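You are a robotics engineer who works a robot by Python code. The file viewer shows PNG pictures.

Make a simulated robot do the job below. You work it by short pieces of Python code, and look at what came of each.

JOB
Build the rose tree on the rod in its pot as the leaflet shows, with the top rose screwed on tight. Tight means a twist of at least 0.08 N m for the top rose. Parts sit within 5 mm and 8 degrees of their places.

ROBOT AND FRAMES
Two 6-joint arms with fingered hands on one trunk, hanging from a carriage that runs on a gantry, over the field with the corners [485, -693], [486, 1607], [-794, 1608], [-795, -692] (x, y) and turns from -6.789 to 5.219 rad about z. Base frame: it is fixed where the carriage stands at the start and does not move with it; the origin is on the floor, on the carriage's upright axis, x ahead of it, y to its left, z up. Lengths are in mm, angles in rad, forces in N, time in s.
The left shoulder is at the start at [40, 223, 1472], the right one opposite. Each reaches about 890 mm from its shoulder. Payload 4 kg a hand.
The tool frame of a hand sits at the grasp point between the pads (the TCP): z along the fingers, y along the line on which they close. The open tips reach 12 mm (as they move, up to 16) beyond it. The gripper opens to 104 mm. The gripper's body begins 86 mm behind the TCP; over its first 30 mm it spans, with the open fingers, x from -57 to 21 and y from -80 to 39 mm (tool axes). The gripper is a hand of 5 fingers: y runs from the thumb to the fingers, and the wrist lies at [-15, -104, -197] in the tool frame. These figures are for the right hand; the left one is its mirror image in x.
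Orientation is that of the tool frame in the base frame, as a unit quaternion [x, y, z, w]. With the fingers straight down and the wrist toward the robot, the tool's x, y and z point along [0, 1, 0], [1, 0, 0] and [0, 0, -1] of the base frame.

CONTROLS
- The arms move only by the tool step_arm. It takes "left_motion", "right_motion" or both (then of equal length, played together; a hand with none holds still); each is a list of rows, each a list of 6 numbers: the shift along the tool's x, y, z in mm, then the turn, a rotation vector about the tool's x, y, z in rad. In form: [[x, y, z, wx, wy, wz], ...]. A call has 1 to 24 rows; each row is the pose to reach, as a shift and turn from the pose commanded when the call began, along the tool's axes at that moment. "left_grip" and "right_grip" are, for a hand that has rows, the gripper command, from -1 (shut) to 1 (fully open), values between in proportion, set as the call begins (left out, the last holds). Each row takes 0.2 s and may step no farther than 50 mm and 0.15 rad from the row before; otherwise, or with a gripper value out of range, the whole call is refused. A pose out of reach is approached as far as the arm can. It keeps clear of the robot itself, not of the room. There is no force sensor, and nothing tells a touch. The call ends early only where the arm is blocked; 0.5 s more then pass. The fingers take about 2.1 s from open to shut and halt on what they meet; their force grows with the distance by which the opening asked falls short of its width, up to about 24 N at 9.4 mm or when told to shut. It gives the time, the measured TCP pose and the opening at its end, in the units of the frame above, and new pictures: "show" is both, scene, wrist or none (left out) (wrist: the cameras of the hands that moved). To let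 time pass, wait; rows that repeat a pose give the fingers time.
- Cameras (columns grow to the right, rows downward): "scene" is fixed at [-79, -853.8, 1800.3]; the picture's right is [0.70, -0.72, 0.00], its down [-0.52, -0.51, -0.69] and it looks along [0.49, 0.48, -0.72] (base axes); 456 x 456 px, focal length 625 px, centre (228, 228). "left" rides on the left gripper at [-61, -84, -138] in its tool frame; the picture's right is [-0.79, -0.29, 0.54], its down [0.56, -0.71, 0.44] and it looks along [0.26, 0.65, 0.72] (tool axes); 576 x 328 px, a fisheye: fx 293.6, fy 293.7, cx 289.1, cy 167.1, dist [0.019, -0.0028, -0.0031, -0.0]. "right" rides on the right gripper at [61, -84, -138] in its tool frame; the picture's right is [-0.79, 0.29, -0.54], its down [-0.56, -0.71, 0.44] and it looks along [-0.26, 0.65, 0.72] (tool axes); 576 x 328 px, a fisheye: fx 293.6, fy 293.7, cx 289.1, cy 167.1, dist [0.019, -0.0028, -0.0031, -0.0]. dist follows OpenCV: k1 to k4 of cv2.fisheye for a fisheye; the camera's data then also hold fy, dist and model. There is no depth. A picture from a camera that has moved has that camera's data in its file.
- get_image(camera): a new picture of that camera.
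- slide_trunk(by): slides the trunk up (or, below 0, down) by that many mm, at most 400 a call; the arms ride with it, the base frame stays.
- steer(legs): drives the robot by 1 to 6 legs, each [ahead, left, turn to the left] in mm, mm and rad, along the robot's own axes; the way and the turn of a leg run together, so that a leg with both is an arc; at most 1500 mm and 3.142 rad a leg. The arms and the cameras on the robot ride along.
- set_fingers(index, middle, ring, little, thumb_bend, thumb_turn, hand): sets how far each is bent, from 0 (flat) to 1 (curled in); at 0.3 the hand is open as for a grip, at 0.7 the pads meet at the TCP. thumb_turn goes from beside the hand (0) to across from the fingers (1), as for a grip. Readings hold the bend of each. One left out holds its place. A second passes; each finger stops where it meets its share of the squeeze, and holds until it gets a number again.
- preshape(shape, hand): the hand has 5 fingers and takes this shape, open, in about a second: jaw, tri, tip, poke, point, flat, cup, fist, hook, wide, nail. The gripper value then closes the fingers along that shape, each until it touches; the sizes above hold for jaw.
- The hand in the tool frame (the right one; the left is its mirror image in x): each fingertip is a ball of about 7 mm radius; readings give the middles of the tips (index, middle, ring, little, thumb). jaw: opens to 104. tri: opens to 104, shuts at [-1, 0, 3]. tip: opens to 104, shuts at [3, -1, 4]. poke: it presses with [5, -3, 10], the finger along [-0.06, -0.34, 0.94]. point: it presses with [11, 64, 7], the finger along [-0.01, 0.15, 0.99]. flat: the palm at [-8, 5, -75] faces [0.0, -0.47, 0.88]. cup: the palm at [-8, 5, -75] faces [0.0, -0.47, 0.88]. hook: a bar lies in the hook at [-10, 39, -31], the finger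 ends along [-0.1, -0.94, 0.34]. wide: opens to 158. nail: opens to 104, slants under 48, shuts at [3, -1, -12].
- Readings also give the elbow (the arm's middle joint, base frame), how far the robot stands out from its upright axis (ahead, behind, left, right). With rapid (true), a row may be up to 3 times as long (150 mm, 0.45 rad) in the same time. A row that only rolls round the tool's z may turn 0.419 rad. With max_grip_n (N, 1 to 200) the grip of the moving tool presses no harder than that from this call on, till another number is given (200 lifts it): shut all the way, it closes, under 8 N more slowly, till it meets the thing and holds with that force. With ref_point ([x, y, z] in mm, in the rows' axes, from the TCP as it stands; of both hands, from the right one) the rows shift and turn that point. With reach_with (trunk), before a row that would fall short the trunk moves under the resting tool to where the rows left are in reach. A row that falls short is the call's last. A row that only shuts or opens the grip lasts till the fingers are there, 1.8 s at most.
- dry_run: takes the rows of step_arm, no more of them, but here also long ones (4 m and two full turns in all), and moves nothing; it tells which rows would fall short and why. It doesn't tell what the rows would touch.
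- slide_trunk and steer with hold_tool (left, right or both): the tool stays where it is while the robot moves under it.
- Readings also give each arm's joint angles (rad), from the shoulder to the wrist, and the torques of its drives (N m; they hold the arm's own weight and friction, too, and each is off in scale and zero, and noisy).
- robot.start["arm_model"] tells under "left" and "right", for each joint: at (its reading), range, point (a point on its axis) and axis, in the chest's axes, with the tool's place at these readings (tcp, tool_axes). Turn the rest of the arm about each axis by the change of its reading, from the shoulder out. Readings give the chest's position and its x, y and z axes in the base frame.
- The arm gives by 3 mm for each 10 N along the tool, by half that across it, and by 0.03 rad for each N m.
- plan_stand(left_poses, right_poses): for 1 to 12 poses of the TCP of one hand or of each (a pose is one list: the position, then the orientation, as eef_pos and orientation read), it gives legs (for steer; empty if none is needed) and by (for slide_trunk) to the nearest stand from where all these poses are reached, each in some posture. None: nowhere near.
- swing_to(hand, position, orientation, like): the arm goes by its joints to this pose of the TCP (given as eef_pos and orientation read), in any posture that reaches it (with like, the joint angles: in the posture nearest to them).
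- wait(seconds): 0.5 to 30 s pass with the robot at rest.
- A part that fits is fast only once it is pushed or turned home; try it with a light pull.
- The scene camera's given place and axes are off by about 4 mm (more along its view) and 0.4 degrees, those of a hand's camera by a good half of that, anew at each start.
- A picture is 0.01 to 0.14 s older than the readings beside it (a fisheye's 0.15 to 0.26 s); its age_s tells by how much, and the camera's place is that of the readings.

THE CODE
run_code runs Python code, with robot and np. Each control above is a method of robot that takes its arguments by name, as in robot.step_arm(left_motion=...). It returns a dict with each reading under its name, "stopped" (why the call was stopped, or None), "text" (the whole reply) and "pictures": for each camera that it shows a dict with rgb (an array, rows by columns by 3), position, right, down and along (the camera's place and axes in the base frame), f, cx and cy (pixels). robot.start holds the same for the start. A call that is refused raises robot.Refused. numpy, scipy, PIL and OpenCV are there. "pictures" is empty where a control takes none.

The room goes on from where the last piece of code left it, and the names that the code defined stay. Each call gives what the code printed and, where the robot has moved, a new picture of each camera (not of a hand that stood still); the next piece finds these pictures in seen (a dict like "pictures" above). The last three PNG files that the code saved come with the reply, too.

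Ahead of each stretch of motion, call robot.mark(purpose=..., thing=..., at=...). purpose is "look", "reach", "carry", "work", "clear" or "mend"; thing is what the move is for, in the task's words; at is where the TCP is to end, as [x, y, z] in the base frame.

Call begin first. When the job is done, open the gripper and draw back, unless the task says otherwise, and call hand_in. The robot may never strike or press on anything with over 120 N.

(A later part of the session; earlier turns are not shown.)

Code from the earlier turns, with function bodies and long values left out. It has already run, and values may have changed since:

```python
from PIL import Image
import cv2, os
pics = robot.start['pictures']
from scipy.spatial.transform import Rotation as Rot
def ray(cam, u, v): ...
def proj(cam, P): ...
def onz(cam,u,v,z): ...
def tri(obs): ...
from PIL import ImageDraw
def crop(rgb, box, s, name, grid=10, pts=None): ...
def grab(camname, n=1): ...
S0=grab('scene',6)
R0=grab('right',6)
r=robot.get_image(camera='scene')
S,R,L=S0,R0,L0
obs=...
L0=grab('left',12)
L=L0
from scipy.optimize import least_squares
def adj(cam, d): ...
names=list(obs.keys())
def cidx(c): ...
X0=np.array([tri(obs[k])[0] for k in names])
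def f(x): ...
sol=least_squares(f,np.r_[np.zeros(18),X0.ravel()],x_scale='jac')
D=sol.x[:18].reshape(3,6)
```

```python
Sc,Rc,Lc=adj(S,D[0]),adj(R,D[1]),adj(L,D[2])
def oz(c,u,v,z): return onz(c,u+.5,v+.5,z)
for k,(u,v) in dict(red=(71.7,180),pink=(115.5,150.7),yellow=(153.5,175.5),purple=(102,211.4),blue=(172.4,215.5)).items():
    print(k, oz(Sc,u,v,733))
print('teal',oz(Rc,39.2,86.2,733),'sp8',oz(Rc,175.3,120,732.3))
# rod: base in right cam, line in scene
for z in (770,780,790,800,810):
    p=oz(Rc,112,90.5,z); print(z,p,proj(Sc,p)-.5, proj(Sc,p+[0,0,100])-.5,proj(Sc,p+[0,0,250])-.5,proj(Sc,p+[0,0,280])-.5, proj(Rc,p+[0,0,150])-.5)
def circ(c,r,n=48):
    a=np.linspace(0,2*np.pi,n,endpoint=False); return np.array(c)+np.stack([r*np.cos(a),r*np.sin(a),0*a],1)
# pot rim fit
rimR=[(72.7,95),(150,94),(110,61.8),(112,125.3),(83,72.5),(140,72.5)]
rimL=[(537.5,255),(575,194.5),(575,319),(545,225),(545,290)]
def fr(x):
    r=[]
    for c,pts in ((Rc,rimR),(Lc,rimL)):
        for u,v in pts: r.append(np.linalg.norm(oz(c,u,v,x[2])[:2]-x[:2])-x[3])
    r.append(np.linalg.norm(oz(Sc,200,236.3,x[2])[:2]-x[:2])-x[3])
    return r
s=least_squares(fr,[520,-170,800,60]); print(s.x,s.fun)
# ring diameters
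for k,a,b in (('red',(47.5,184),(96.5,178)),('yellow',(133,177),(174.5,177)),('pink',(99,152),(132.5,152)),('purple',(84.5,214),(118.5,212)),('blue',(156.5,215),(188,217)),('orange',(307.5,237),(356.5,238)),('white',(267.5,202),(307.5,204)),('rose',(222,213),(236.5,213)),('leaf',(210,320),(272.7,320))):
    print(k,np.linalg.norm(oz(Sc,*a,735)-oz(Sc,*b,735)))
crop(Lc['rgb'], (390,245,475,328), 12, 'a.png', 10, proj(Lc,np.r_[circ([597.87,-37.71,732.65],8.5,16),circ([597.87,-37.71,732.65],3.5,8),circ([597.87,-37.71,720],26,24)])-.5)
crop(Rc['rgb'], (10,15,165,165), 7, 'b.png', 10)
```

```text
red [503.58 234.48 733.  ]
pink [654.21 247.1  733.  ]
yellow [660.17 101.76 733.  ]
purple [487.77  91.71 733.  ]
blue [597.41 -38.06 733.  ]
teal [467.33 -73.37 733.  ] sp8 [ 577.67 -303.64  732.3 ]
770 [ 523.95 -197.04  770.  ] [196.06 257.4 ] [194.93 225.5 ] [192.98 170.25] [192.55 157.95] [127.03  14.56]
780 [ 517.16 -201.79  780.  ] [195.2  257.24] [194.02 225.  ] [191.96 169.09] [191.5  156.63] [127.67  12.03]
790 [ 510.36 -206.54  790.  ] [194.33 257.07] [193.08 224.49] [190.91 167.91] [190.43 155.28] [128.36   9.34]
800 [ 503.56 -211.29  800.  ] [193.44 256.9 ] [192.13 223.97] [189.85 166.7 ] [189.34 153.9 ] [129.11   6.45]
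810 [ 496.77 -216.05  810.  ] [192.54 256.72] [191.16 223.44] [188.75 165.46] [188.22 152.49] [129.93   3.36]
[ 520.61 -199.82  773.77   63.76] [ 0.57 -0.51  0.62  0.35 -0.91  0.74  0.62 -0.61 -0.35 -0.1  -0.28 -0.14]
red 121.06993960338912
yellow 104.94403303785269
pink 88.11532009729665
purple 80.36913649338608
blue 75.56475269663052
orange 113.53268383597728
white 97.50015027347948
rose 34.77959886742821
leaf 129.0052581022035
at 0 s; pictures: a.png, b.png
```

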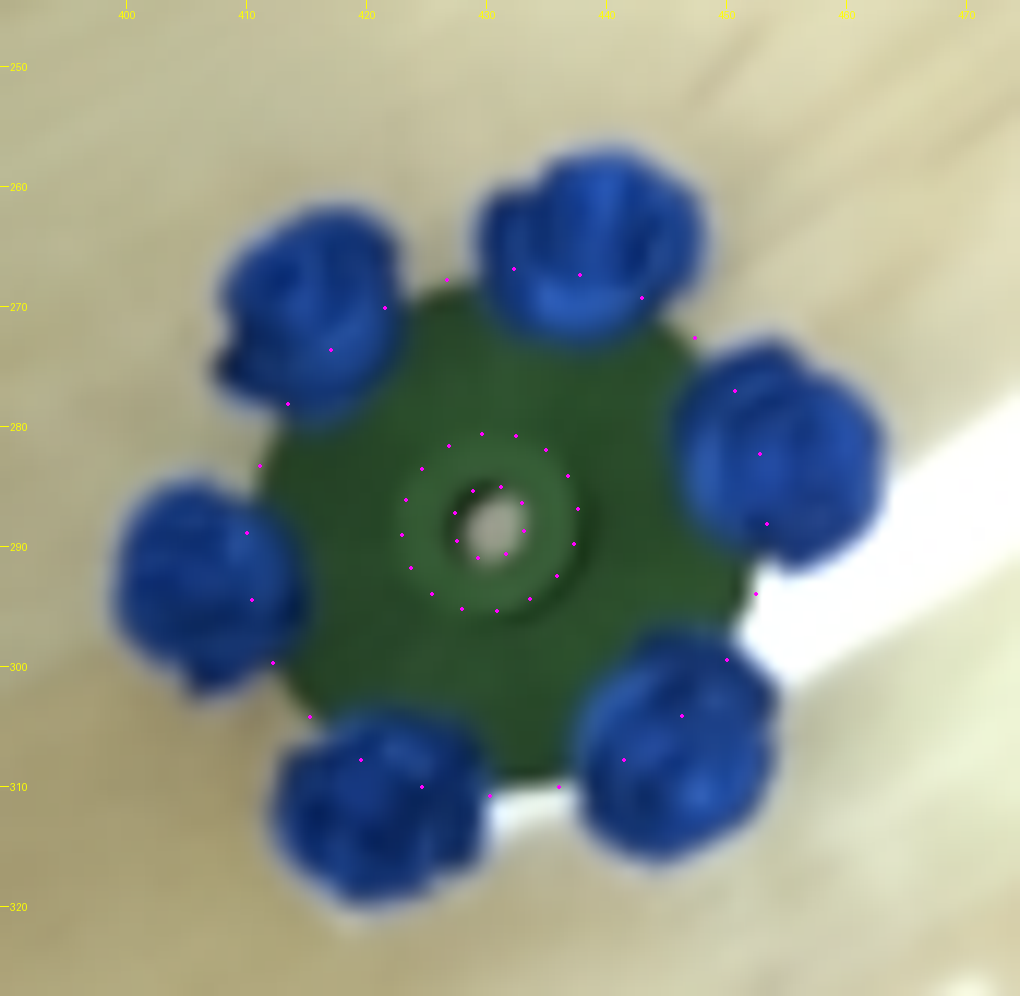

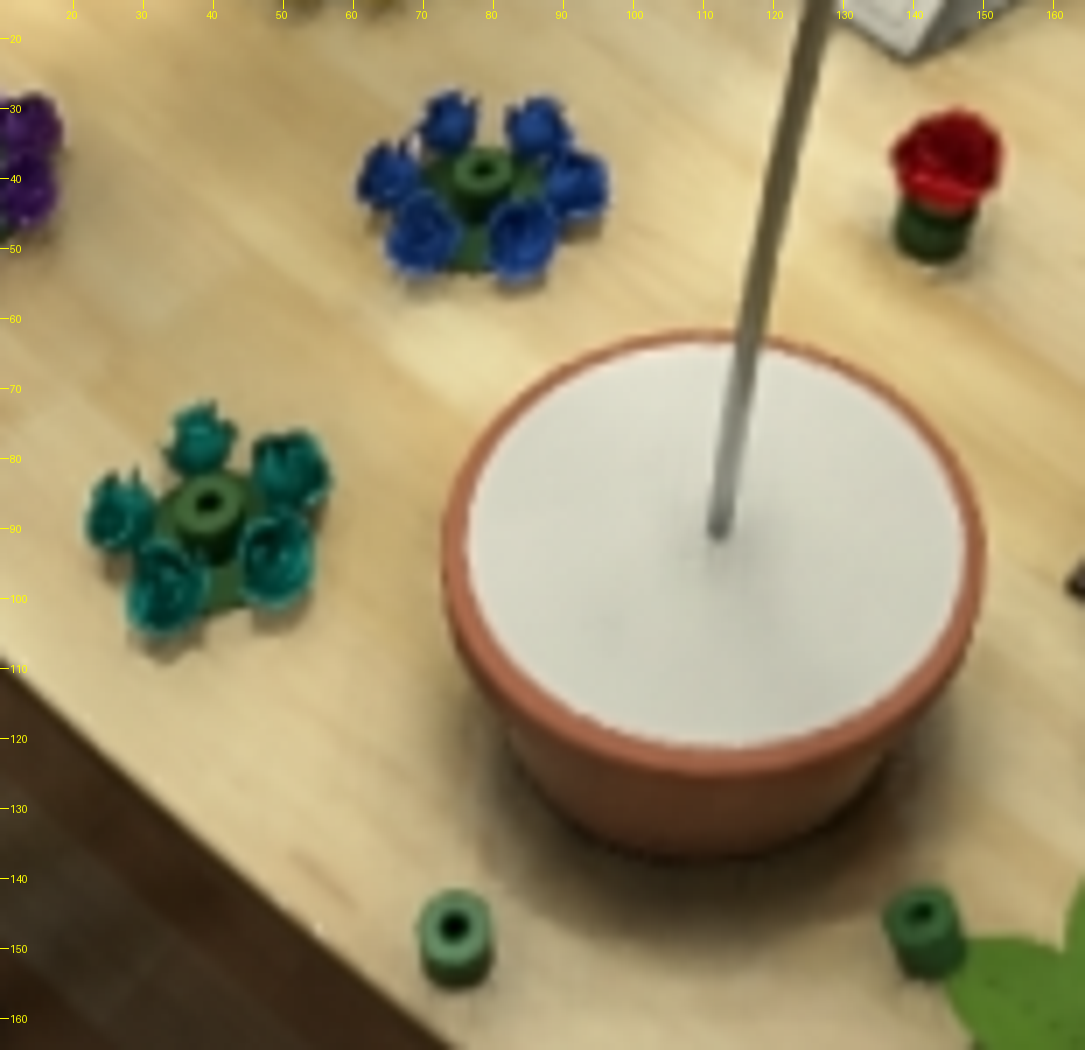

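```python
AM=robot.start['arm_model']
def rv(axis,a): return Rot.from_rotvec(np.array(axis)/np.linalg.norm(axis)*a).as_matrix()
JI=[0,1,3,4,5,6]
class Arm:
    def __init__(s,h):
        m=AM[h]; s.h=h
        s.at=np.array(m['at'])[JI]; s.rng=np.array(m['range'])[JI]; s.pt=np.array(m['point'])[JI]
        s.ax=np.array(m['axis'])[JI]; s.ax/=np.linalg.norm(s.ax,axis=1)[:,None]
        s.tcp=np.array(m['tcp']); U,_,Vt=np.linalg.svd(np.array(m['tool_axes']).T); s.R=U@Vt
    def fk(s,q,full=False):
        Rm=np.eye(3); t=np.zeros(3); pts=[]; axs=[]
        for i in range(6):
            p=Rm@s.pt[i]+t; a=Rm@s.ax[i]; pts.append(p); axs.append(a)
            th=q[i]-s.at[i]; K=np.array([[0,-a[2],a[1]],[a[2],0,-a[0]],[-a[1],a[0],0]])
            Ri=np.eye(3)+np.sin(th)*K+(1-np.cos(th))*K@K
            Rm=Ri@Rm; t=Ri@(t-p)+p
        P=Rm@s.tcp+t; Rt=Rm@s.R
        return (P,Rt,np.array(pts),np.array(axs)) if full else (P,Rt)
    def ik(s,P,Rt,q0,it=60):
        q=np.array(q0,float)
        for _ in range(it):
            p,r,pts,axs=s.fk(q,True)
            e=np.r_[(P-p),200*Rot.from_matrix(Rt@r.T).as_rotvec()]
            if np.linalg.norm(e)<0.05: break
            J=np.r_[np.cross(axs,p-pts).T,200*axs.T]
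            dq=J.T@np.linalg.solve(J@J.T+25*np.eye(6),e)
            dq*=min(1,0.4/max(1e-9,abs(dq).max()))
            q=np.clip(q+dq,s.rng[:,0],s.rng[:,1])
        return q,np.linalg.norm(e)
ARM={h:Arm(h) for h in('left','right')}
def ori(h,yaw,tilt=0):
    # yaw: heading of tool +y (deg); tilt: index side up (deg)
    R0=np.array([[0,1,0],[1,0,0],[0,0,-1.]]).T
    sg=1 if h=='right' else -1
    return rv([0,0,1],np.radians(yaw))@R0@rv([0,1,0],sg*np.radians(tilt))
print(ori('right',0,30), ori('left',0,30))
QN={'right':np.array([0,0.5,1.5,0,-0.6,0.3]),'left':np.array([0,0.5,1.5,0,-0.6,-0.3])}
def test(h,chest,P,yaw,tilt,q0=None):
    a=ARM[h]; q,e=a.ik(np.array(P,float)-chest,ori(h,yaw,tilt),QN[h] if q0 is None else q0)
    marg=np.min(np.minimum(q-a.rng[:,0],a.rng[:,1]-q))
    return q,e,marg
for chest in ([200,-200,1250],[250,-200,1300],[200,-200,1350]):
    chest=np.array(chest,float); print('chest',chest)
    for h,nm,P,yaws in (('right','top',(520,-200,1050),(0,30,60)),('right','low',(520,-200,790),(0,30,60)),('right','far',(903,-406,727),(0,30)),('right','white',(833,-198,727),(30,60)),('right','spleaf',(483,-348,730),(0,30,60)),
                       ('left','top',(520,-200,1050),(0,-30,-60)),('left','leaf',(498,-358,727),(-60,-90)),('left','pink',(654,247,727),(0,-30)),('left','teal',(467,-73,727),(0,-30))):
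        for y in yaws:
            q,e,m=test(h,chest,P,y,20); print(' ',h,nm,y,q,round(e,1),round(m,2))
```

```text
[[ 0.    1.    0.  ]
 [ 0.87  0.    0.5 ]
 [ 0.5   0.   -0.87]] [[ 0.    1.    0.  ]
 [ 0.87  0.   -0.5 ]
 [-0.5   0.   -0.87]]
chest [ 200. -200. 1250.]
  right top 0 [-0.22 -0.4   2.51 -2.86  2.01  2.74] 159.8 0.0
  right top 30 [ 0.23 -0.4   2.51 -2.86  2.01  2.94] 87.7 0.0
  right top 60 [ 0.5   0.73  2.   -2.86 -1.77 -0.1 ] 520.1 0.0
  right low 0 [-0.57 -0.4   2.17 -2.86  1.02  2.85] 26.5 0.0
  right low 30 [-0.28 -0.4   2.18 -0.06 -1.57 -0.78] 175.7 0.0
  right low 60 [-0.1  -0.4   2.01  0.13 -1.87 -0.97] 103.2 0.0
  right far 0 [ 0.83  0.01  0.48  0.46 -0.69 -0.15] 0.0 0.41
  right far 30 [ 0.84  0.08  0.58  0.68 -1.08 -0.65] 43.8 0.48
  right white 30 [ 0.74 -0.25  0.63  0.41 -0.91 -0.45] 0.0 0.15
  right white 60 [ 1.01 -0.2   0.21  0.62 -1.08 -0.97] 51.0 0.18
  right spleaf 0 [-0.59 -0.27  2.21  0.22 -1.01 -0.17] 0.0 0.13
  right spleaf 30 [-0.45 -0.02  2.17  0.58 -1.31 -0.45] 0.0 0.34
  right spleaf 60 [-0.25  0.04  2.05  0.76 -1.67 -0.79] 0.0 0.34
  left top 0 [-0.22 -0.4   2.51 -2.86  2.01  2.74] 160.0 0.0
  left top -30 [ 0.23 -0.4   2.51 -2.86  2.01  2.94] 87.7 0.0
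  left top -60 [ 0.53  0.7   2.   -2.86 -1.81 -0.02] 521.6 0.0
  left leaf -60 [-0.17 -0.4   1.83 -0.34 -1.62 -1.16] 367.5 0.0
  left leaf -90 [ 0.   -0.4   1.55 -0.23 -1.83 -1.35] 311.0 0.0
  left pink 0 [-0.08  0.7   1.54  1.1  -0.83 -0.07] 0.0 0.97
  left pink -30 [ 0.2   0.68  1.22  1.36 -1.25 -0.76] 0.0 0.76
  left teal 0 [-0.64 -0.38  2.21  0.2  -0.99 -0.27] 0.0 0.02
  left teal -30 [-0.49 -0.13  2.19  0.51 -1.32 -0.52] 0.0 0.27
chest [ 250. -200. 1300.]
  right top 0 [-0.91 -0.4   2.51 -2.86  1.7   2.51] 278.7 0.0
  right top 30 [-0.21 -0.4   2.51 -2.86  2.01  2.62] 55.1 0.0
  right top 60 [ 0.41  0.67  2.04 -2.86 -2.   -0.21] 529.5 0.0
  right low 0 [-0.6  -0.4   2.22 -0.14 -1.05 -0.72] 244.0 0.0
  right low 30 [-0.46 -0.4   2.14  0.06 -1.4  -0.85] 150.5 0.0
  right low 60 [-0.27 -0.4   2.    0.16 -1.73 -1.07] 97.9 0.0
  right far 0 [ 0.61  0.01  0.72  0.46 -0.71 -0.14] 0.0 0.42
  right far 30 [ 0.74  0.08  0.6   0.74 -1.02 -0.72] 28.5 0.48
  right white 30 [ 0.56 -0.27  0.79  0.39 -0.9  -0.49] 0.0 0.13
  right white 60 [ 0.9  -0.2   0.24  0.64 -1.03 -1.05] 37.4 0.2
  right spleaf 0 [-0.71 -0.23  2.1   0.32 -0.8  -0.24] 0.0 0.18
  right spleaf 30 [-0.57 -0.01  2.09  0.63 -1.14 -0.57] 0.0 0.39
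  right spleaf 60 [-0.38  0.04  1.99  0.75 -1.53 -0.92] 0.0 0.44
  left top 0 [-0.91 -0.4   2.51 -2.86  1.7   2.51] 278.9 0.0
  left top -30 [-0.21 -0.4   2.51 -2.86  2.01  2.62] 55.4 0.0
  left top -60 [ 0.4   0.68  2.06 -2.86 -1.99 -0.23] 529.4 0.0
  left leaf -60 [-0.32 -0.4   1.76 -0.22 -1.45 -1.21] 331.8 0.0
  left leaf -90 [-0.13 -0.4   1.51 -0.23 -1.69 -1.42] 305.0 0.0
  left pink 0 [-0.2   0.69  1.51  1.17 -0.71 -0.19] 0.0 0.95
  left pink -30 [ 0.07  0.68  1.21  1.43 -1.15 -0.87] 0.0 0.85
  left teal 0 [-0.75 -0.31  2.1   0.32 -0.78 -0.33] 0.0 0.09
  left teal -30 [-0.61 -0.1   2.1   0.58 -1.14 -0.64] 0.0 0.3
chest [ 200. -200. 1350.]
  right top 0 [-0.57 -0.4   2.51 -2.86  1.56  2.58] 129.3 0.0
  right top 30 [-0.13 -0.37  2.43 -2.86  1.9   2.75] 4.3 0.0
  right top 60 [ 0.1   0.66  1.81 -2.86 -1.75 -0.49] 555.9 0.0
  right low 0 [-0.47 -0.4   1.92 -0.09 -0.84 -0.4 ] 158.7 0.0
  right low 30 [-0.32 -0.4   1.86  0.17 -1.21 -0.7 ] 73.8 0.0
  right low 60 [-0.12 -0.4   1.72  0.29 -1.55 -0.99] 19.9 0.0
  right far 0 [ 0.85  0.01  0.2   0.47 -0.4  -0.18] 65.8 0.16
  right far 30 [ 0.78  0.06  0.45  0.66 -0.91 -0.7 ] 98.2 0.42
  right white 30 [ 0.6  -0.23  0.64  0.34 -0.75 -0.43] 47.8 0.17
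  right white 60 [ 0.97 -0.17  0.05  0.6  -0.89 -1.04] 100.9 0.02
  right spleaf 0 [-0.53 -0.17  1.86  0.32 -0.72 -0.19] 0.0 0.23
  right spleaf 30 [-0.39 -0.01  1.83  0.66 -1.07 -0.63] 0.0 0.4
  right spleaf 60 [-0.21  0.03  1.69  0.75 -1.44 -1.01] 0.0 0.43
  left top 0 [-0.57 -0.4   2.51 -2.86  1.56  2.58] 129.6 0.0
  left top -30 [-0.13 -0.37  2.43 -2.86  1.9   2.75] 4.5 0.0
  left top -60 [ 0.14  0.74  1.78 -2.86 -1.77 -0.64] 547.3 0.0
  left leaf -60 [-0.11 -0.4   1.34  0.03 -1.19 -1.03] 208.3 0.0
  left leaf -90 [ 0.13 -0.4   1.03  0.06 -1.41 -1.3 ] 182.4 0.0
  left pink 0 [ 0.09  0.54  1.12  1.19 -0.77 -0.46] 0.0 0.94
  left pink -30 [ 0.55  0.52  0.44  1.29 -1.17 -1.28] 3.5 0.41
  left teal 0 [-0.56 -0.24  1.86  0.3  -0.7  -0.25] 0.0 0.16
  left teal -30 [-0.43 -0.08  1.84  0.61 -1.06 -0.66] 0.0 0.33
at 0 s; pictures: none, as the robot has not moved
```

```python
def wristpos(h,P,Rt): return np.array(P)+Rt@np.array([-15 if h=='right' else 15,-104,-197.])
QN={'right':np.array([0,0.0,1.5,0.4,-0.9,-0.5]),'left':np.array([0,0.0,1.5,0.4,-0.9,-0.5])}
for cx in (0,60,120,180):
  for cz in (1300,1370,1440):
    chest=np.array([cx,-200,cz],float); out=[]
    for yaw,tilt in ((40,20),(55,20),(70,20),(55,0),(70,0),(85,0)):
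        ms=[]
        for z in (790,920,1060):
            q,e,m=test('right',chest,(520,-200,z),yaw,tilt); ms.append(round(m,2) if e<1 else -1)
        out.append((yaw,tilt,min(ms)))
    print(cx,cz,[(a,b,float(c)) for a,b,c in out])
```

```text
0 1300 [(40, 20, -1.0), (55, 20, -1.0), (70, 20, -1.0), (55, 0, -1.0), (70, 0, -1.0), (85, 0, -1.0)]
0 1370 [(40, 20, -1.0), (55, 20, 0.01), (70, 20, -1.0), (55, 0, -1.0), (70, 0, -1.0), (85, 0, -1.0)]
0 1440 [(40, 20, -1.0), (55, 20, -1.0), (70, 20, -1.0), (55, 0, -1.0), (70, 0, -1.0), (85, 0, -1.0)]
60 1300 [(40, 20, -1.0), (55, 20, -1.0), (70, 20, -1.0), (55, 0, -1.0), (70, 0, -1.0), (85, 0, -1.0)]
60 1370 [(40, 20, -1.0), (55, 20, -1.0), (70, 20, -1.0), (55, 0, -1.0), (70, 0, -1.0), (85, 0, -1.0)]
60 1440 [(40, 20, -1.0), (55, 20, -1.0), (70, 20, -1.0), (55, 0, -1.0), (70, 0, -1.0), (85, 0, -1.0)]
120 1300 [(40, 20, -1.0), (55, 20, -1.0), (70, 20, -1.0), (55, 0, -1.0), (70, 0, -1.0), (85, 0, -1.0)]
120 1370 [(40, 20, -1.0), (55, 20, -1.0), (70, 20, -1.0), (55, 0, -1.0), (70, 0, -1.0), (85, 0, -1.0)]
120 1440 [(40, 20, -1.0), (55, 20, -1.0), (70, 20, -1.0), (55, 0, -1.0), (70, 0, -1.0), (85, 0, -1.0)]
180 1300 [(40, 20, -1.0), (55, 20, -1.0), (70, 20, -1.0), (55, 0, -1.0), (70, 0, -1.0), (85, 0, -1.0)]
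180 1370 [(40, 20, -1.0), (55, 20, -1.0), (70, 20, -1.0), (55, 0, -1.0), (70, 0, -1.0), (85, 0, -1.0)]
180 1440 [(40, 20, -1.0), (55, 20, -1.0), (70, 20, -1.0), (55, 0, -1.0), (70, 0, -1.0), (85, 0, -1.0)]
at 0 s; pictures: none, as the robot has not moved
```

```python
robot.mark(purpose='reach',thing='spacer standing on the leaf',at=[483,-348,730])
r=robot.preshape(shape='tip',hand='right')
print(r['text'])
R1=grab('right',3); S1=grab('scene',3)
crop(R1['rgb'],(0,0,576,328),2.4,'a.png',50)
crop(S1['rgb'],(140,210,300,350),7,'b.png',20)
```

```text
time: 0.9
left_eef_pos: [639.2, -2.5, 945.3]
left_orientation: [0.707, 0.707, 0.001, 0.0]
left_gripper_width: 103.7
left_shape: jaw
left_bend: [0.3, 0.3, 0.3, 0.3, 0.3, 0.98]
left_fingertips: [[-11.2, 58.0, 3.2], [9.9, 60.0, 3.9], [30.8, 58.9, -0.1], [55.1, 55.2, -17.9], [0.6, -58.4, 2.0]]
left_joint angles: [0.578, -0.267, 0.0, 0.876, 2.78, 0.84, -2.913]
left_joint torques: [21.61, -5.89, 1.1, 6.3, 1.06, -0.45, 0.23]
left_elbow: [246.1, 131.1, 1211.4]
right_eef_pos: [346.5, -440.2, 1016.1]
right_orientation: [0.708, 0.707, 0.001, 0.0]
right_gripper_width: 99.1
right_shape: tip
right_bend: [0.32, 0.9, 0.92, 0.92, 0.3, 0.98]
right_fingertips: [[11.2, 56.8, 2.7], [-9.9, -4.2, -42.8], [-26.1, -7.3, -49.7], [-41.2, -11.6, -54.6], [-0.6, -59.1, 1.0]]
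right_joint angles: [-0.723, 1.061, 0.0, 2.089, 0.298, -0.641, 0.81]
right_joint torques: [2.54, 10.59, 0.03, 4.51, -1.0, 0.49, -0.07]
right_elbow: [-48.7, -525.0, 1326.3]
trunk travel left (down, up): [-645.0, 155.0]
robot x, y, heading: [-1.3, -0.2, -0.003]
stands out: [715.0, 120.0, 291.0, 603.0]
chest position: [0.7, 0.4, 1471.7]
chest axes: [[1.0, 0.0, 0.0], [0.0, 1.0, 0.0], [0.0, 0.0, 1.0]]
at 1 s; pictures: scene, right, a.png, b.png
```

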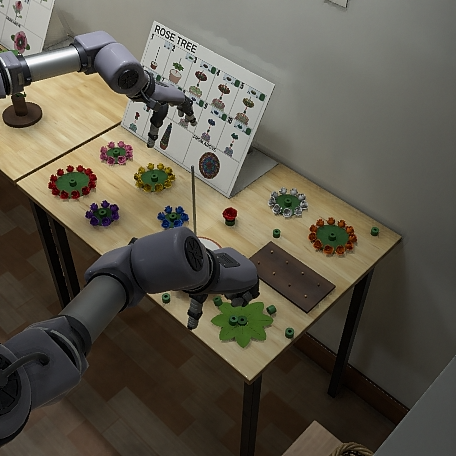

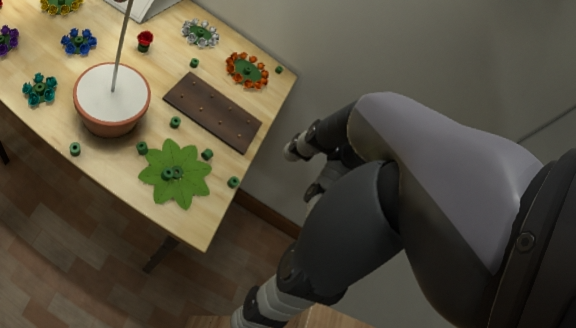

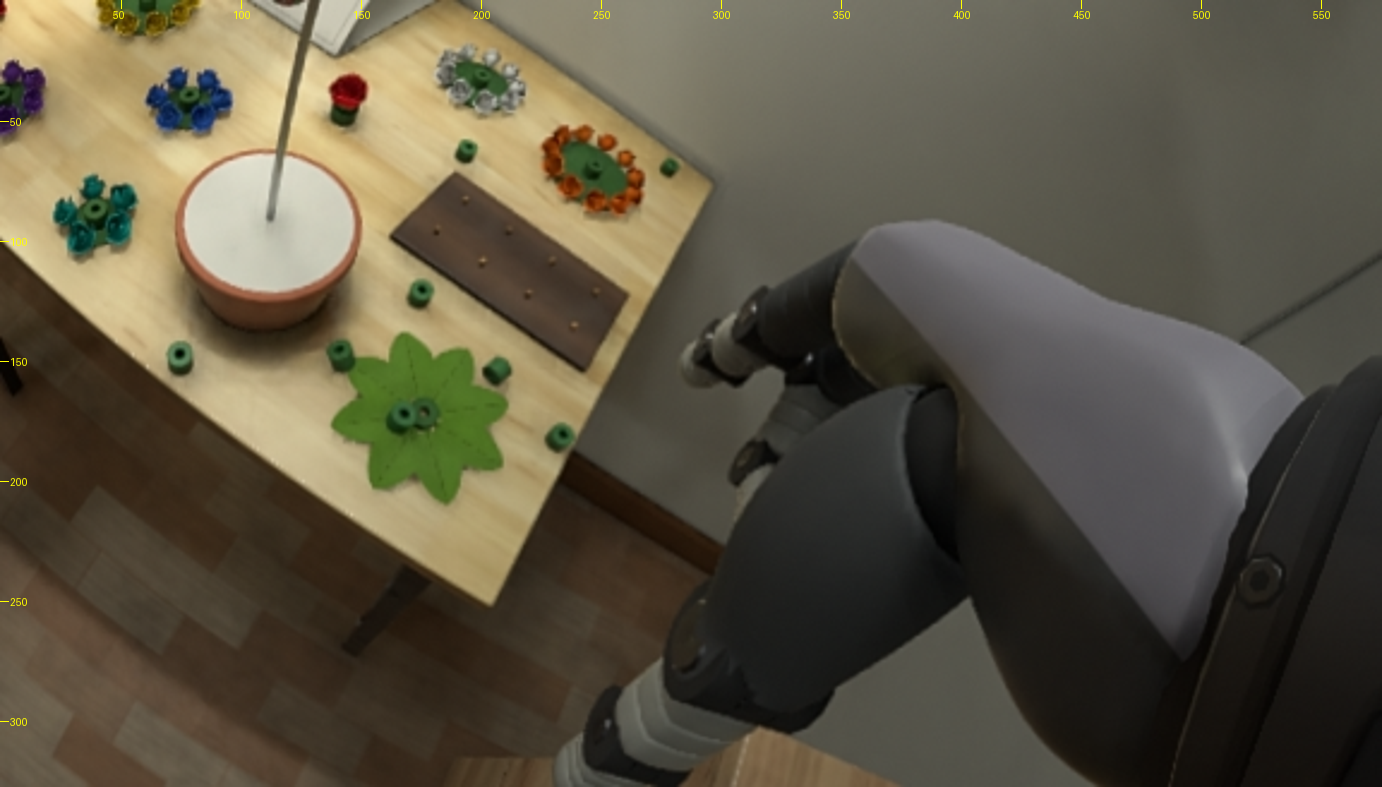

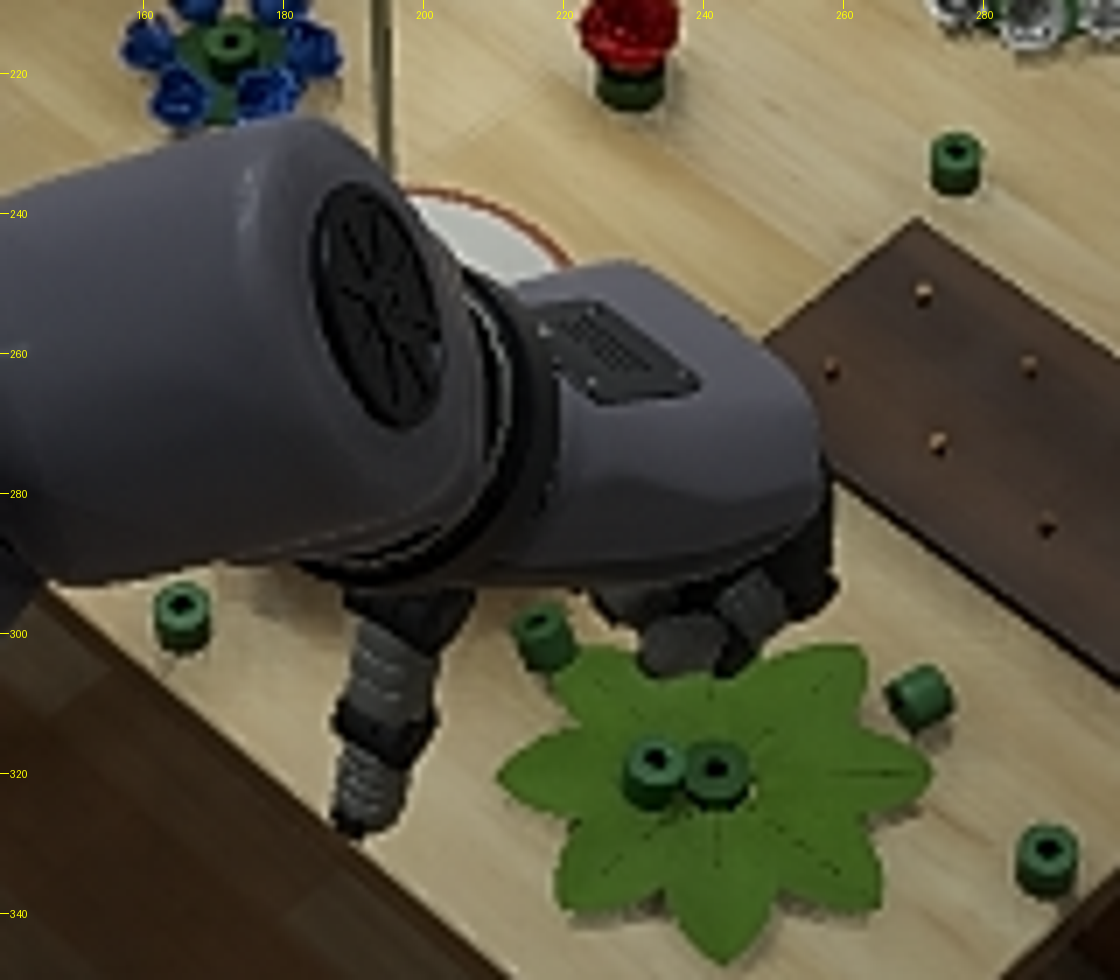

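```python
# leaflet corners
print('leaflet TR',tri([(Sc,274.7+.5,84.3+.5),(Lc,268,-12)]))
for z in (900,930,960,990): print(z,oz(Sc,274.7,84.3,z),oz(Sc,153.7,20,z))
print('BL',oz(Sc,120.5,125,719))
for cx,cy,cz in ((60,-80,1330),(100,-80,1330),(100,-120,1330),(100,-80,1400),(140,-80,1330),(140,-80,1280)):
    chest=np.array([cx,cy,cz],float); print('chest',chest)
    for nm,P,yaws in (('top',(520,-200,1070),(0,20,40)),('low',(520,-200,790),(0,20,40)),('spleaf',(483,-348,730),(0,30,60)),('near',(425,-204,727),(0,30)),('mid',(735,-246,727),(0,30)),('edge',(543,-449,727),(0,))):
        print('  ',nm,[(y,)+(lambda q,e,m:(round(float(m),2) if e<1 else -round(e),))(*test('right',chest,P,y,20)) for y in yaws],end='')
    print()
chest=np.array([0.7,0.4,1471.7])
q0=np.array(r['left_joint angles'])[JI]
q1,e,m=test('left',chest,(400,210,1130),0,20); print(q1,e,m)
for t in np.linspace(0,1,11):
    p,Rt,pts,_=ARM['left'].fk(q0+(q1-q0)*t,True); print(round(t,1),p+chest,pts[4]+chest)
```

```text
leaflet TR (array([896.39, -80.09, 975.26]), [array([0.2, 1.7]), array([-3.2, -1.2])])
900 [990.67  -3.89 900.  ] [989.34 458.2  900.  ]
930 [955.05 -32.29 930.  ] [953.76 414.35 930.  ]
960 [919.42 -60.7  960.  ] [918.18 370.49 960.  ]
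990 [883.79 -89.1  990.  ] [882.59 326.64 990.  ]
BL [744.91 340.03 719.  ]
chest [  60.  -80. 1330.]
   top [(0, -41), (20, -11), (40, -31)]   low [(0, 0.15), (20, 0.27), (40, 0.34)]   spleaf [(0, 0.6), (30, 0.7), (60, 0.52)]   near [(0, 0.16), (30, 0.32)]   mid [(0, -22), (30, -50)]   edge [(0, 0.79)]
chest [ 100.  -80. 1330.]
   top [(0, -78), (20, -34), (40, -51)]   low [(0, 0.12), (20, 0.25), (40, 0.33)]   spleaf [(0, 0.61), (30, 0.73), (60, 0.53)]   near [(0, 0.15), (30, 0.31)]   mid [(0, 0.35), (30, -24)]   edge [(0, 0.83)]
chest [ 100. -120. 1330.]
   top [(0, -192), (20, -78), (40, -68)]   low [(0, -2), (20, 0.13), (40, 0.21)]   spleaf [(0, 0.49), (30, 0.62), (60, 0.52)]   near [(0, 0.02), (30, 0.19)]   mid [(0, 0.28), (30, -29)]   edge [(0, 0.74)]
chest [ 100.  -80. 1400.]
   top [(0, -52), (20, 0.11), (40, 0.02)]   low [(0, 0.18), (20, 0.29), (40, 0.35)]   spleaf [(0, 0.58), (30, 0.67), (60, 0.65)]   near [(0, 0.21), (30, 0.34)]   mid [(0, -37), (30, -62)]   edge [(0, 0.76)]
chest [ 140.  -80. 1330.]
   top [(0, -118), (20, -57), (40, -69)]   low [(0, 0.09), (20, 0.24), (40, 0.32)]   spleaf [(0, 0.63), (30, 0.76), (60, 0.55)]   near [(0, 0.13), (30, 0.31)]   mid [(0, 0.34), (30, 0.44)]   edge [(0, 0.87)]
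chest [ 140.  -80. 1280.]
   top [(0, -163), (20, -116), (40, -96)]   low [(0, 0.03), (20, 0.2), (40, 0.31)]   spleaf [(0, 0.52), (30, 0.62), (60, 0.5)]   near [(0, 0.07), (30, 0.28)]   mid [(0, 0.33), (30, 0.43)]   edge [(0, 0.77)]
[-0.09  0.06  2.44  0.32 -1.65  0.29] 0.00010049409623838388 0.07642038603052104
0.0 [639.3   -1.57 944.85] [ 535.07   13.3  1142.25]
0.1 [699.41  50.36 990.65] [ 529.09   43.7  1135.54]
0.2 [ 731.41   85.27 1057.7 ] [ 520.81   76.97 1132.7 ]
0.3 [ 732.54   97.08 1126.44] [ 509.5   112.17 1135.05]
0.4 [ 707.53   89.36 1177.9 ] [ 494.39  147.98 1143.55]
0.5 [ 665.51   73.98 1201.06] [ 474.72  182.83 1158.66]
0.6 [ 615.61   65.63 1196.39] [ 449.91  215.06 1180.26]
0.7 [ 563.71   75.32 1174.11] [ 419.57  243.09 1207.64]
0.8 [ 511.52  106.31 1148.49] [ 383.58  265.63 1239.56]
0.9 [ 457.75  154.14 1131.69] [ 342.08  281.86 1274.37]
1.0 [ 400.  210. 1130.] [ 295.53  291.53 1310.24]
at 1 s; pictures: none, as the robot has not moved
```

```python
def mg(h,chest,P,y,t=20):
    q,e,m=test(h,np.array(chest,float),P,y,t); return round(float(m),2) if e<1 else -round(e)
for cx,cy,cz in ((40,-80,1400),(70,-60,1420),(70,-80,1420),(100,-60,1440),(100,-80,1470),(130,-60,1470),(100,-20,1440),(100,0,1470)):
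    chest=(cx,cy,cz); print('chest',chest)
    for nm,P,yaws in (('top',(520,-200,1075),(0,15,30)),('low',(520,-200,790),(0,15,30)),('spleaf',(483,-348,728),(0,30,60)),('near',(425,-204,727),(0,30)),('sp8',(578,-304,727),(0,30)),('edge',(543,-449,727),(0,30))):
        print('  ',nm,[mg('right',chest,P,y) for y in yaws],end='')
    print()
    for nm,P,yaws in (('red',(503,234,728),(0,-30)),('yel',(660,102,728),(0,-30)),('purple',(488,92,728),(0,-30)),('wait',(480,30,1020),(0,-30))):
        print('  ',nm,[mg('left',chest,P,y) for y in yaws],end='')
    print()
```

```text
chest (40, -80, 1400)
   top [-5, 0.14, 0.13]   low [0.21, 0.28, 0.33]   spleaf [0.56, 0.64, -7]   near [0.22, 0.35]   sp8 [0.45, -28]   edge [0.73, -36]
   red [0.65, 0.71]   yel [-29, -54]   purple [0.35, 0.45]   wait [-34, 0.2]
chest (70, -60, 1420)
   top [0.05, 0.22, 0.17]   low [0.26, 0.33, 0.38]   spleaf [0.6, 0.68, -8]   near [0.28, 0.4]   sp8 [0.5, -10]   edge [0.68, -44]
   red [0.61, 0.68]   yel [-20, -46]   purple [0.3, 0.41]   wait [-87, 0.09]
chest (70, -80, 1420)
   top [-21, 0.11, 0.15]   low [0.21, 0.28, 0.33]   spleaf [0.56, 0.64, -2]   near [0.23, 0.35]   sp8 [0.46, -6]   edge [0.73, -33]
   red [0.65, 0.71]   yel [-21, -48]   purple [0.35, 0.45]   wait [-45, 0.18]
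chest (100, -60, 1440)
   top [0.03, 0.2, 0.2]   low [0.26, 0.33, 0.38]   spleaf [0.61, 0.68, -10]   near [0.28, 0.4]   sp8 [0.5, -7]   edge [0.66, -45]
   red [0.61, 0.68]   yel [-12, -42]   purple [0.31, 0.42]   wait [-95, 0.07]
chest (100, -80, 1470)
   top [-19, 0.11, 0.24]   low [0.23, 0.3, 0.34]   spleaf [0.56, 0.63, -31]   near [0.26, 0.37]   sp8 [0.47, -25]   edge [-8, -55]
   red [0.65, -10]   yel [-42, -63]   purple [0.36, 0.46]   wait [-31, 0.19]
chest (130, -60, 1470)
   top [0.02, 0.19, 0.27]   low [0.27, 0.34, 0.39]   spleaf [0.61, 0.68, -24]   near [0.3, 0.41]   sp8 [0.51, -14]   edge [-3, -55]
   red [0.62, 0.67]   yel [-19, -45]   purple [0.32, 0.42]   wait [-89, 0.07]
chest (100, -20, 1440)
   top [0.19, 0.23, 0.29]   low [0.36, 0.43, 0.47]   spleaf [0.69, 0.75, -30]   near [0.38, 0.49]   sp8 [0.57, -17]   edge [-18, -71]
   red [0.53, 0.61]   yel [-14, -41]   purple [0.22, 0.34]   wait [-187, -55]
chest (100, 0, 1470)
   top [0.25, 0.29, 0.36]   low [0.41, 0.47, 0.51]   spleaf [0.72, -19, -63]   near [0.43, 0.53]   sp8 [-6, -44]   edge [-45, -109]
   red [0.49, 0.57]   yel [-40, -60]   purple [0.21, 0.31]   wait [-196, -75]
at 1 s; pictures: none, as the robot has not moved
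```

```python
from scipy.spatial.transform import Slerp
ST={'r':r}
def st(): return ST['r']
def meas(h,r=None):
    r=r or st(); return np.array(r[h+'_eef_pos'],float), Rot.from_quat(r[h+'_orientation']).as_matrix()
def chestT(r=None):
    r=r or st(); U,_,Vt=np.linalg.svd(np.array(r['chest axes']).T); return np.array(r['chest position'],float),U@Vt
def qnow(h): return np.array(st()[h+'_joint angles'])[JI]
HS=[(11,30,-25,9),(11,35,-60,11),(0,-30,-25,10),(0,-45,-62,15),(-10,15,-30,9),(-27,12,-36,9),(-44,8,-43,9)]
for x in (-38,-18,2): HS+=[(x,20,-80,19),(x,-10,-100,20),(x,-40,-120,22)]
HS+=[(-15,-70,-153,42),(-15,-104,-197,55),(61,-84,-138,25),(35,-82,-152,20)]
HS=np.array(HS,float)
ROD=np.array([520.,-200.]); RODTOP=1032.; STACK=[(64,775)]
def spheres(h,P,Rt,q=None,ch=None):
    s=HS.copy()
    if h=='left': s[:,0]*=-1
    out=np.c_[P+s[:,:3]@Rt.T,s[:,3]]
    if q is not None:
        c,Rc_=ch or chestT(); pts=ARM[h].fk(q,True)[2]@Rc_.T+c
        for t in np.linspace(0.1,1,7): out=np.r_[out,[np.r_[pts[4]+(pts[2]-pts[4])*t,50]]]
    return out
def clear(sp):
    d={}
    rr=np.linalg.norm(sp[:,:2]-ROD,axis=1)
    d['rod']=np.min(np.hypot(np.maximum(rr-3,0),np.maximum(sp[:,2]-RODTOP,0))-sp[:,3])
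    d['stack']=min(np.min(np.hypot(np.maximum(rr-a,0),np.maximum(sp[:,2]-b,0))-sp[:,3]) for a,b in STACK)
    d['table']=np.min(sp[:,2]-718.5-sp[:,3])
    A=np.array([745,719.]);B=np.array([896,975.]); pz=sp[:,[0,2]]
    t=np.clip((pz-A)@(B-A)/((B-A)@(B-A)),0,1); dd=np.linalg.norm(pz-A-np.outer(t,B-A),axis=1)
    dy=np.maximum(np.maximum(-80-sp[:,1],sp[:,1]-340),0)
    d['leaflet']=np.min(np.hypot(dd,dy)-sp[:,3]); d['wall']=np.min(945-sp[:,0]-sp[:,3])
    return d
def check(h,poses,ch=None,q0=None,verbose=True):
    c,Rc_=ch or chestT(); q=qnow(h) if q0 is None else q0; a=ARM[h]
    worst={}; emax=0; mm=9; dq=0
    for P,Rt in poses:
        q2,e=a.ik(Rc_.T@(P-c),Rc_.T@Rt,q); dq=max(dq,abs(q2-q).max()); q=q2; emax=max(emax,e); mm=min(mm,np.min(np.minimum(q-a.rng[:,0],a.rng[:,1]-q)))
        for k,v in clear(spheres(h,P,Rt,q,(c,Rc_))).items(): worst[k]=min(worst.get(k,1e9),v)
    if verbose: print(h,'n',len(poses),'ikerr %.1f margin %.2f dq %.2f'%(emax,mm,dq),{k:round(v) for k,v in worst.items()},'q',q)
    return emax,mm,worst,q
def path(p0,wps,v=40,w=0.12,n=None,blend=30,slow_end=1.0):
    pts=[p0]+list(wps); Ps=np.array([p for p,_ in pts],float); Rs=Rot.from_matrix(np.array([r_ for _,r_ in pts]))
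    L=[max(np.linalg.norm(Ps[i+1]-Ps[i])/v,(Rs[i].inv()*Rs[i+1]).magnitude()/w,1e-3) for i in range(len(pts)-1)]
    s=np.r_[0,np.cumsum(L)]; N=600; u=np.linspace(0,s[-1],N)
    PP=np.stack([np.interp(u,s,Ps[:,k]) for k in range(3)],1)
    RV=(Rs[0].inv()*Slerp(s,Rs)(u)).as_rotvec()
    X=np.c_[PP,RV]; k=int(min(blend/v/s[-1]*N,N/3))
    if len(pts)>2 and k>1:
        Xp=np.r_[2*X[0]-X[k:0:-1],X,2*X[-1]-X[-2:-k-2:-1]]; ker=np.hanning(2*k+1); ker/=ker.sum()
        X=np.stack([np.convolve(Xp[:,j],ker,'valid') for j in range(6)],1)
    def prof(n):
        if n<=2: return np.arange(1,n+1)/n
        vv=np.ones(n); vv[0]=0.5; vv[-1]=0.35
        if n>4: vv[-2]=0.7
        return np.cumsum(vv)/vv.sum()
    if n is None:
        n=1
        while np.diff(np.r_[0,prof(n)]).max()*s[-1]>1.0: n+=1
    out=[]
    for t in prof(n):
        x=np.array([np.interp(t*(N-1),np.arange(N),X[:,j]) for j in range(6)])
        out.append((x[:3],(Rs[0]*Rot.from_rotvec(x[3:])).as_matrix()))
    return out
CMD={h:meas(h) for h in('left','right')}
def torows(h,poses):
    P0_,R0_=CMD[h]
    return [[float(x) for x in np.r_[R0_.T@(P-P0_),Rot.from_matrix(R0_.T@Rt).as_rotvec()]] for P,Rt in poses]
LOG=[]
def report(hs=('left','right')):
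    r=st()
    for h in hs:
        P,Rt=meas(h); print(h,'pos',P,'meas-cmd',P-CMD[h][0],'rot mrad',1000*Rot.from_matrix(Rt@CMD[h][1].T).as_rotvec(),'w',r[h+'_gripper_width'],'tips',r[h+'_fingertips'][0],r[h+'_fingertips'][4])
    print('t',r['time'],'stopped',r['stopped'],'chest',r['chest position'])
def run(left=None,right=None,**kw):
    args={}
    for h,ps in (('left',left),('right',right)):
        if ps is not None: args[h+'_motion']=torows(h,ps)
    r=robot.step_arm(**args,**kw); ST['r']=r
    for h,ps in (('left',left),('right',right)):
        if ps is not None:
            CMD[h]=ps[-1]
            if r['stopped']: print('STOPPED',r['text'][:600]); CMD[h]=meas(h)
            LOG.append((h,ps[-1],meas(h),qnow(h)))
    report([h for h,ps in (('left',left),('right',right)) if ps is not None]); return r
tgt=(np.array([365,300,1000.]),ori('left',0,20))
c,_=chestT(); q1,e=ARM['left'].ik(tgt[0]-c,tgt[1],QN['left']); print(q1,e)
q0=qnow('left')
for t in np.linspace(0,1,11):
    q=q0+(q1-q0)*t; p,Rt=ARM['left'].fk(q); print(round(t,1),p+c,{k:round(v) for k,v in clear(spheres('left',p+c,Rt,q)).items()})
```

```text
[-0.44  0.52  2.16  0.59 -0.94  0.37] 0.03829692443362691
0.0 [639.3   -1.57 944.85] {'rod': 123, 'stack': 238, 'table': 241, 'leaflet': 184, 'wall': 260}
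0.1 [667.93  84.28 939.92] {'rod': 179, 'stack': 287, 'table': 228, 'leaflet': 164, 'wall': 243}
0.2 [680.11 156.48 954.29] {'rod': 237, 'stack': 308, 'table': 233, 'leaflet': 172, 'wall': 240}
0.3 [676.05 206.56 979.35] {'rod': 287, 'stack': 338, 'table': 250, 'leaflet': 197, 'wall': 253}
0.4 [ 656.94  232.82 1004.15] {'rod': 330, 'stack': 372, 'table': 269, 'leaflet': 232, 'wall': 279}
0.5 [ 624.37  240.68 1019.71] {'rod': 370, 'stack': 407, 'table': 273, 'leaflet': 270, 'wall': 314}
0.6 [ 580.38  240.06 1022.42] {'rod': 411, 'stack': 442, 'table': 285, 'leaflet': 308, 'wall': 356}
0.7 [ 527.96  241.17 1014.79] {'rod': 431, 'stack': 447, 'table': 284, 'leaflet': 342, 'wall': 402}
0.8 [ 471.31  250.88 1003.58] {'rod': 440, 'stack': 462, 'table': 282, 'leaflet': 378, 'wall': 450}
0.9 [415.4 271.2 996.6] {'rod': 464, 'stack': 476, 'table': 284, 'leaflet': 413, 'wall': 496}
1.0 [ 364.97  300.   1000.01] {'rod': 502, 'stack': 507, 'table': 295, 'leaflet': 449, 'wall': 534}
at 1 s; pictures: none, as the robot has not moved
```

```python
robot.mark(purpose='reach',thing='red rose ring',at=[485,230,950])
like=[float(x) for x in np.insert(q1,2,0)]
r=robot.swing_to(hand='left',position=[365,300,1000],orientation=[float(x) for x in Rot.from_matrix(tgt[1]).as_quat()],like=like); ST['r']=r
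CMD['left']=tgt; report(); print(r['left_joint angles'])
if not r['stopped'] and abs(r['left_joint angles'][4]-q1[3])<0.2:
    robot.mark(purpose='reach',thing='spacer standing on the leaf',at=[466,-510,966])
    r=robot.steer(legs=[[120,-70,0]]); ST['r']=r; print(r['text'])
    r=robot.slide_trunk(by=-50); ST['r']=r; print(r['text'])
```

```text
left pos [ 364.3  300.3 1000.7] meas-cmd [-0.7  0.3  0.7] rot mrad [ 2.26 -0.25 -1.39] w 103.8 tips [-11.2, 58.0, 3.2] [0.6, -58.4, 2.0]
right pos [ 346.5 -440.6 1016.1] meas-cmd [ 0.  -0.4  0. ] rot mrad [0. 0. 0.] w 104.2 tips [10.8, 58.4, 2.8] [0.3, -59.9, 2.5]
t 4.9 stopped None chest [0.7, 0.1, 1471.6]
[-0.438, 0.524, 0.0, 2.157, 0.59, -0.937, 0.363]
time: 6.5
left_eef_pos: [484.2, 229.0, 999.7]
left_orientation: [0.698, 0.695, -0.122, 0.122]
left_gripper_width: 103.8
left_shape: jaw
left_bend: [0.3, 0.3, 0.3, 0.3, 0.3, 0.98]
left_fingertips: [[-11.2, 58.0, 3.2], [9.9, 60.0, 3.9], [30.8, 58.9, -0.1], [55.1, 55.2, -17.9], [0.6, -58.4, 2.0]]
left_joint angles: [-0.438, 0.524, 0.0, 2.157, 0.59, -0.937, 0.361]
left_joint torques: [2.65, 3.72, 1.05, 5.87, -1.0, 0.78, 0.17]
left_elbow: [59.2, 324.2, 1187.6]
right_eef_pos: [463.7, -512.3, 1015.2]
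right_orientation: [0.708, 0.707, 0.001, 0.0]
right_gripper_width: 104.2
right_shape: tip
right_bend: [0.3, 0.93, 0.95, 0.96, 0.3, 0.98]
right_fingertips: [[10.8, 58.4, 2.8], [-10.2, -4.8, -46.6], [-25.8, -8.2, -55.2], [-42.1, -10.5, -60.8], [0.3, -59.9, 2.5]]
right_joint angles: [-0.723, 1.061, 0.0, 2.089, 0.3, -0.641, 0.81]
right_joint torques: [2.83, 10.59, -0.02, 4.42, -1.0, 0.51, -0.06]
right_elbow: [72.3, -592.8, 1328.6]
trunk travel left (down, up): [-645.0, 155.0]
robot x, y, heading: [115.8, -71.5, -0.008]
stands out: [441.0, 124.0, 468.0, 603.0]
chest position: [118.5, -70.1, 1472.3]
chest axes: [[1.0, -0.001, 0.0001], [0.001, 1.0, -0.0001], [-0.0001, 0.0001, 1.0]]
time: 7.7
left_eef_pos: [484.1, 228.7, 950.9]
left_orientation: [0.698, 0.695, -0.122, 0.122]
left_gripper_width: 103.8
left_shape: jaw
left_bend: [0.3, 0.3, 0.3, 0.3, 0.3, 0.98]
left_fingertips: [[-11.2, 58.0, 3.2], [9.9, 60.0, 3.9], [30.8, 58.9, -0.1], [55.1, 55.2, -17.9], [0.6, -58.4, 2.0]]
left_joint angles: [-0.438, 0.525, 0.0, 2.159, 0.59, -0.937, 0.363]
left_joint torques: [3.02, 3.34, 1.16, 5.68, -0.96, 0.91, 0.12]
left_elbow: [59.9, 324.7, 1139.6]
right_eef_pos: [464.8, -512.1, 964.8]
right_orientation: [0.708, 0.707, 0.001, 0.0]
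right_gripper_width: 104.2
right_shape: tip
right_bend: [0.3, 0.93, 0.95, 0.96, 0.3, 0.98]
right_fingertips: [[10.8, 58.4, 2.8], [-10.2, -4.8, -46.6], [-25.8, -8.2, -55.2], [-42.1, -10.5, -60.8], [0.3, -59.9, 2.5]]
right_joint angles: [-0.726, 1.063, 0.0, 2.089, 0.297, -0.637, 0.813]
right_joint torques: [2.89, 10.49, -0.01, 4.32, -0.97, 0.5, -0.07]
right_elbow: [69.5, -596.1, 1277.3]
trunk travel left (down, up): [-595.0, 205.0]
robot x, y, heading: [116.2, -71.8, -0.008]
stands out: [441.0, 125.0, 468.0, 604.0]
chest position: [119.3, -71.4, 1422.8]
chest axes: [[1.0, -0.001, 0.0], [0.001, 1.0, 0.0001], [0.0, -0.0001, 1.0]]
at 8 s; pictures: scene, right, left
```

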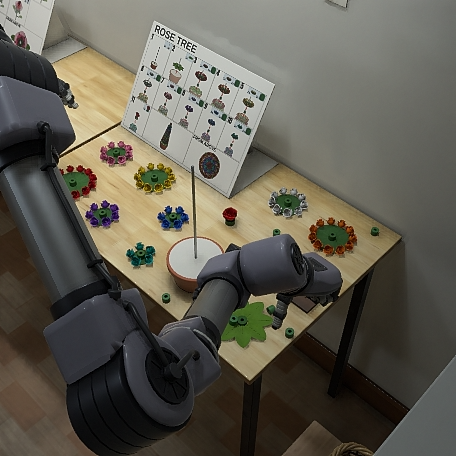

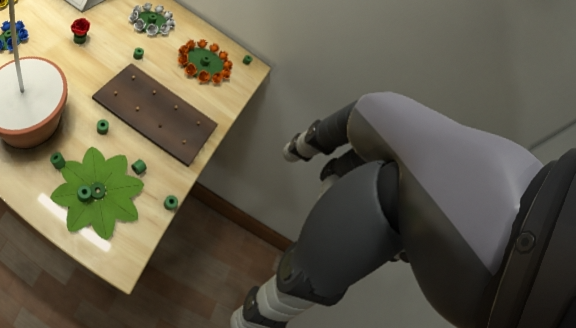

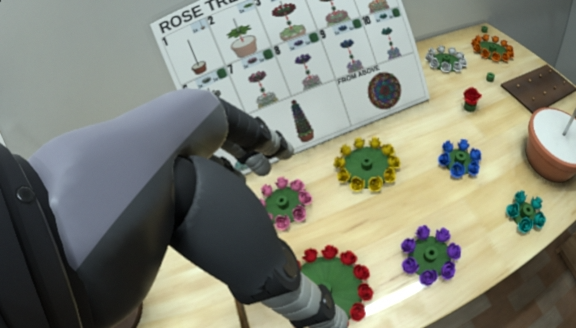

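```python
S2=grab('scene',8); R2=grab('right',6); L2=grab('left',8)
# rectify the leaflet
Sc2=adj(S2,D[0]); Lc2=adj(L2,D[2])
BL=np.array([744.9,340,719.]);BR=np.array([745.8,-80.5,719.]);TR=np.array([900,-78,976.])
def rect(cam,W=1260,H=900):
    a,b=np.meshgrid(np.linspace(0,1,W),np.linspace(1,0,H))
    P=BL+a.reshape(-1,1)*(BR-BL)+b.reshape(-1,1)*(TR-BR); uv=proj(cam,P)-.5
    return cv2.remap(cam['rgb'],uv[:,0].reshape(H,W).astype('f4'),uv[:,1].reshape(H,W).astype('f4'),cv2.INTER_CUBIC)
Image.fromarray(rect(Sc2)).save('a.png'); Image.fromarray(rect(Lc2)).save('b.png')
crop(R2['rgb'],(30,110,200,250),8,'c.png',10)
```

```text
at 8 s; pictures: a.png, b.png, c.png
```

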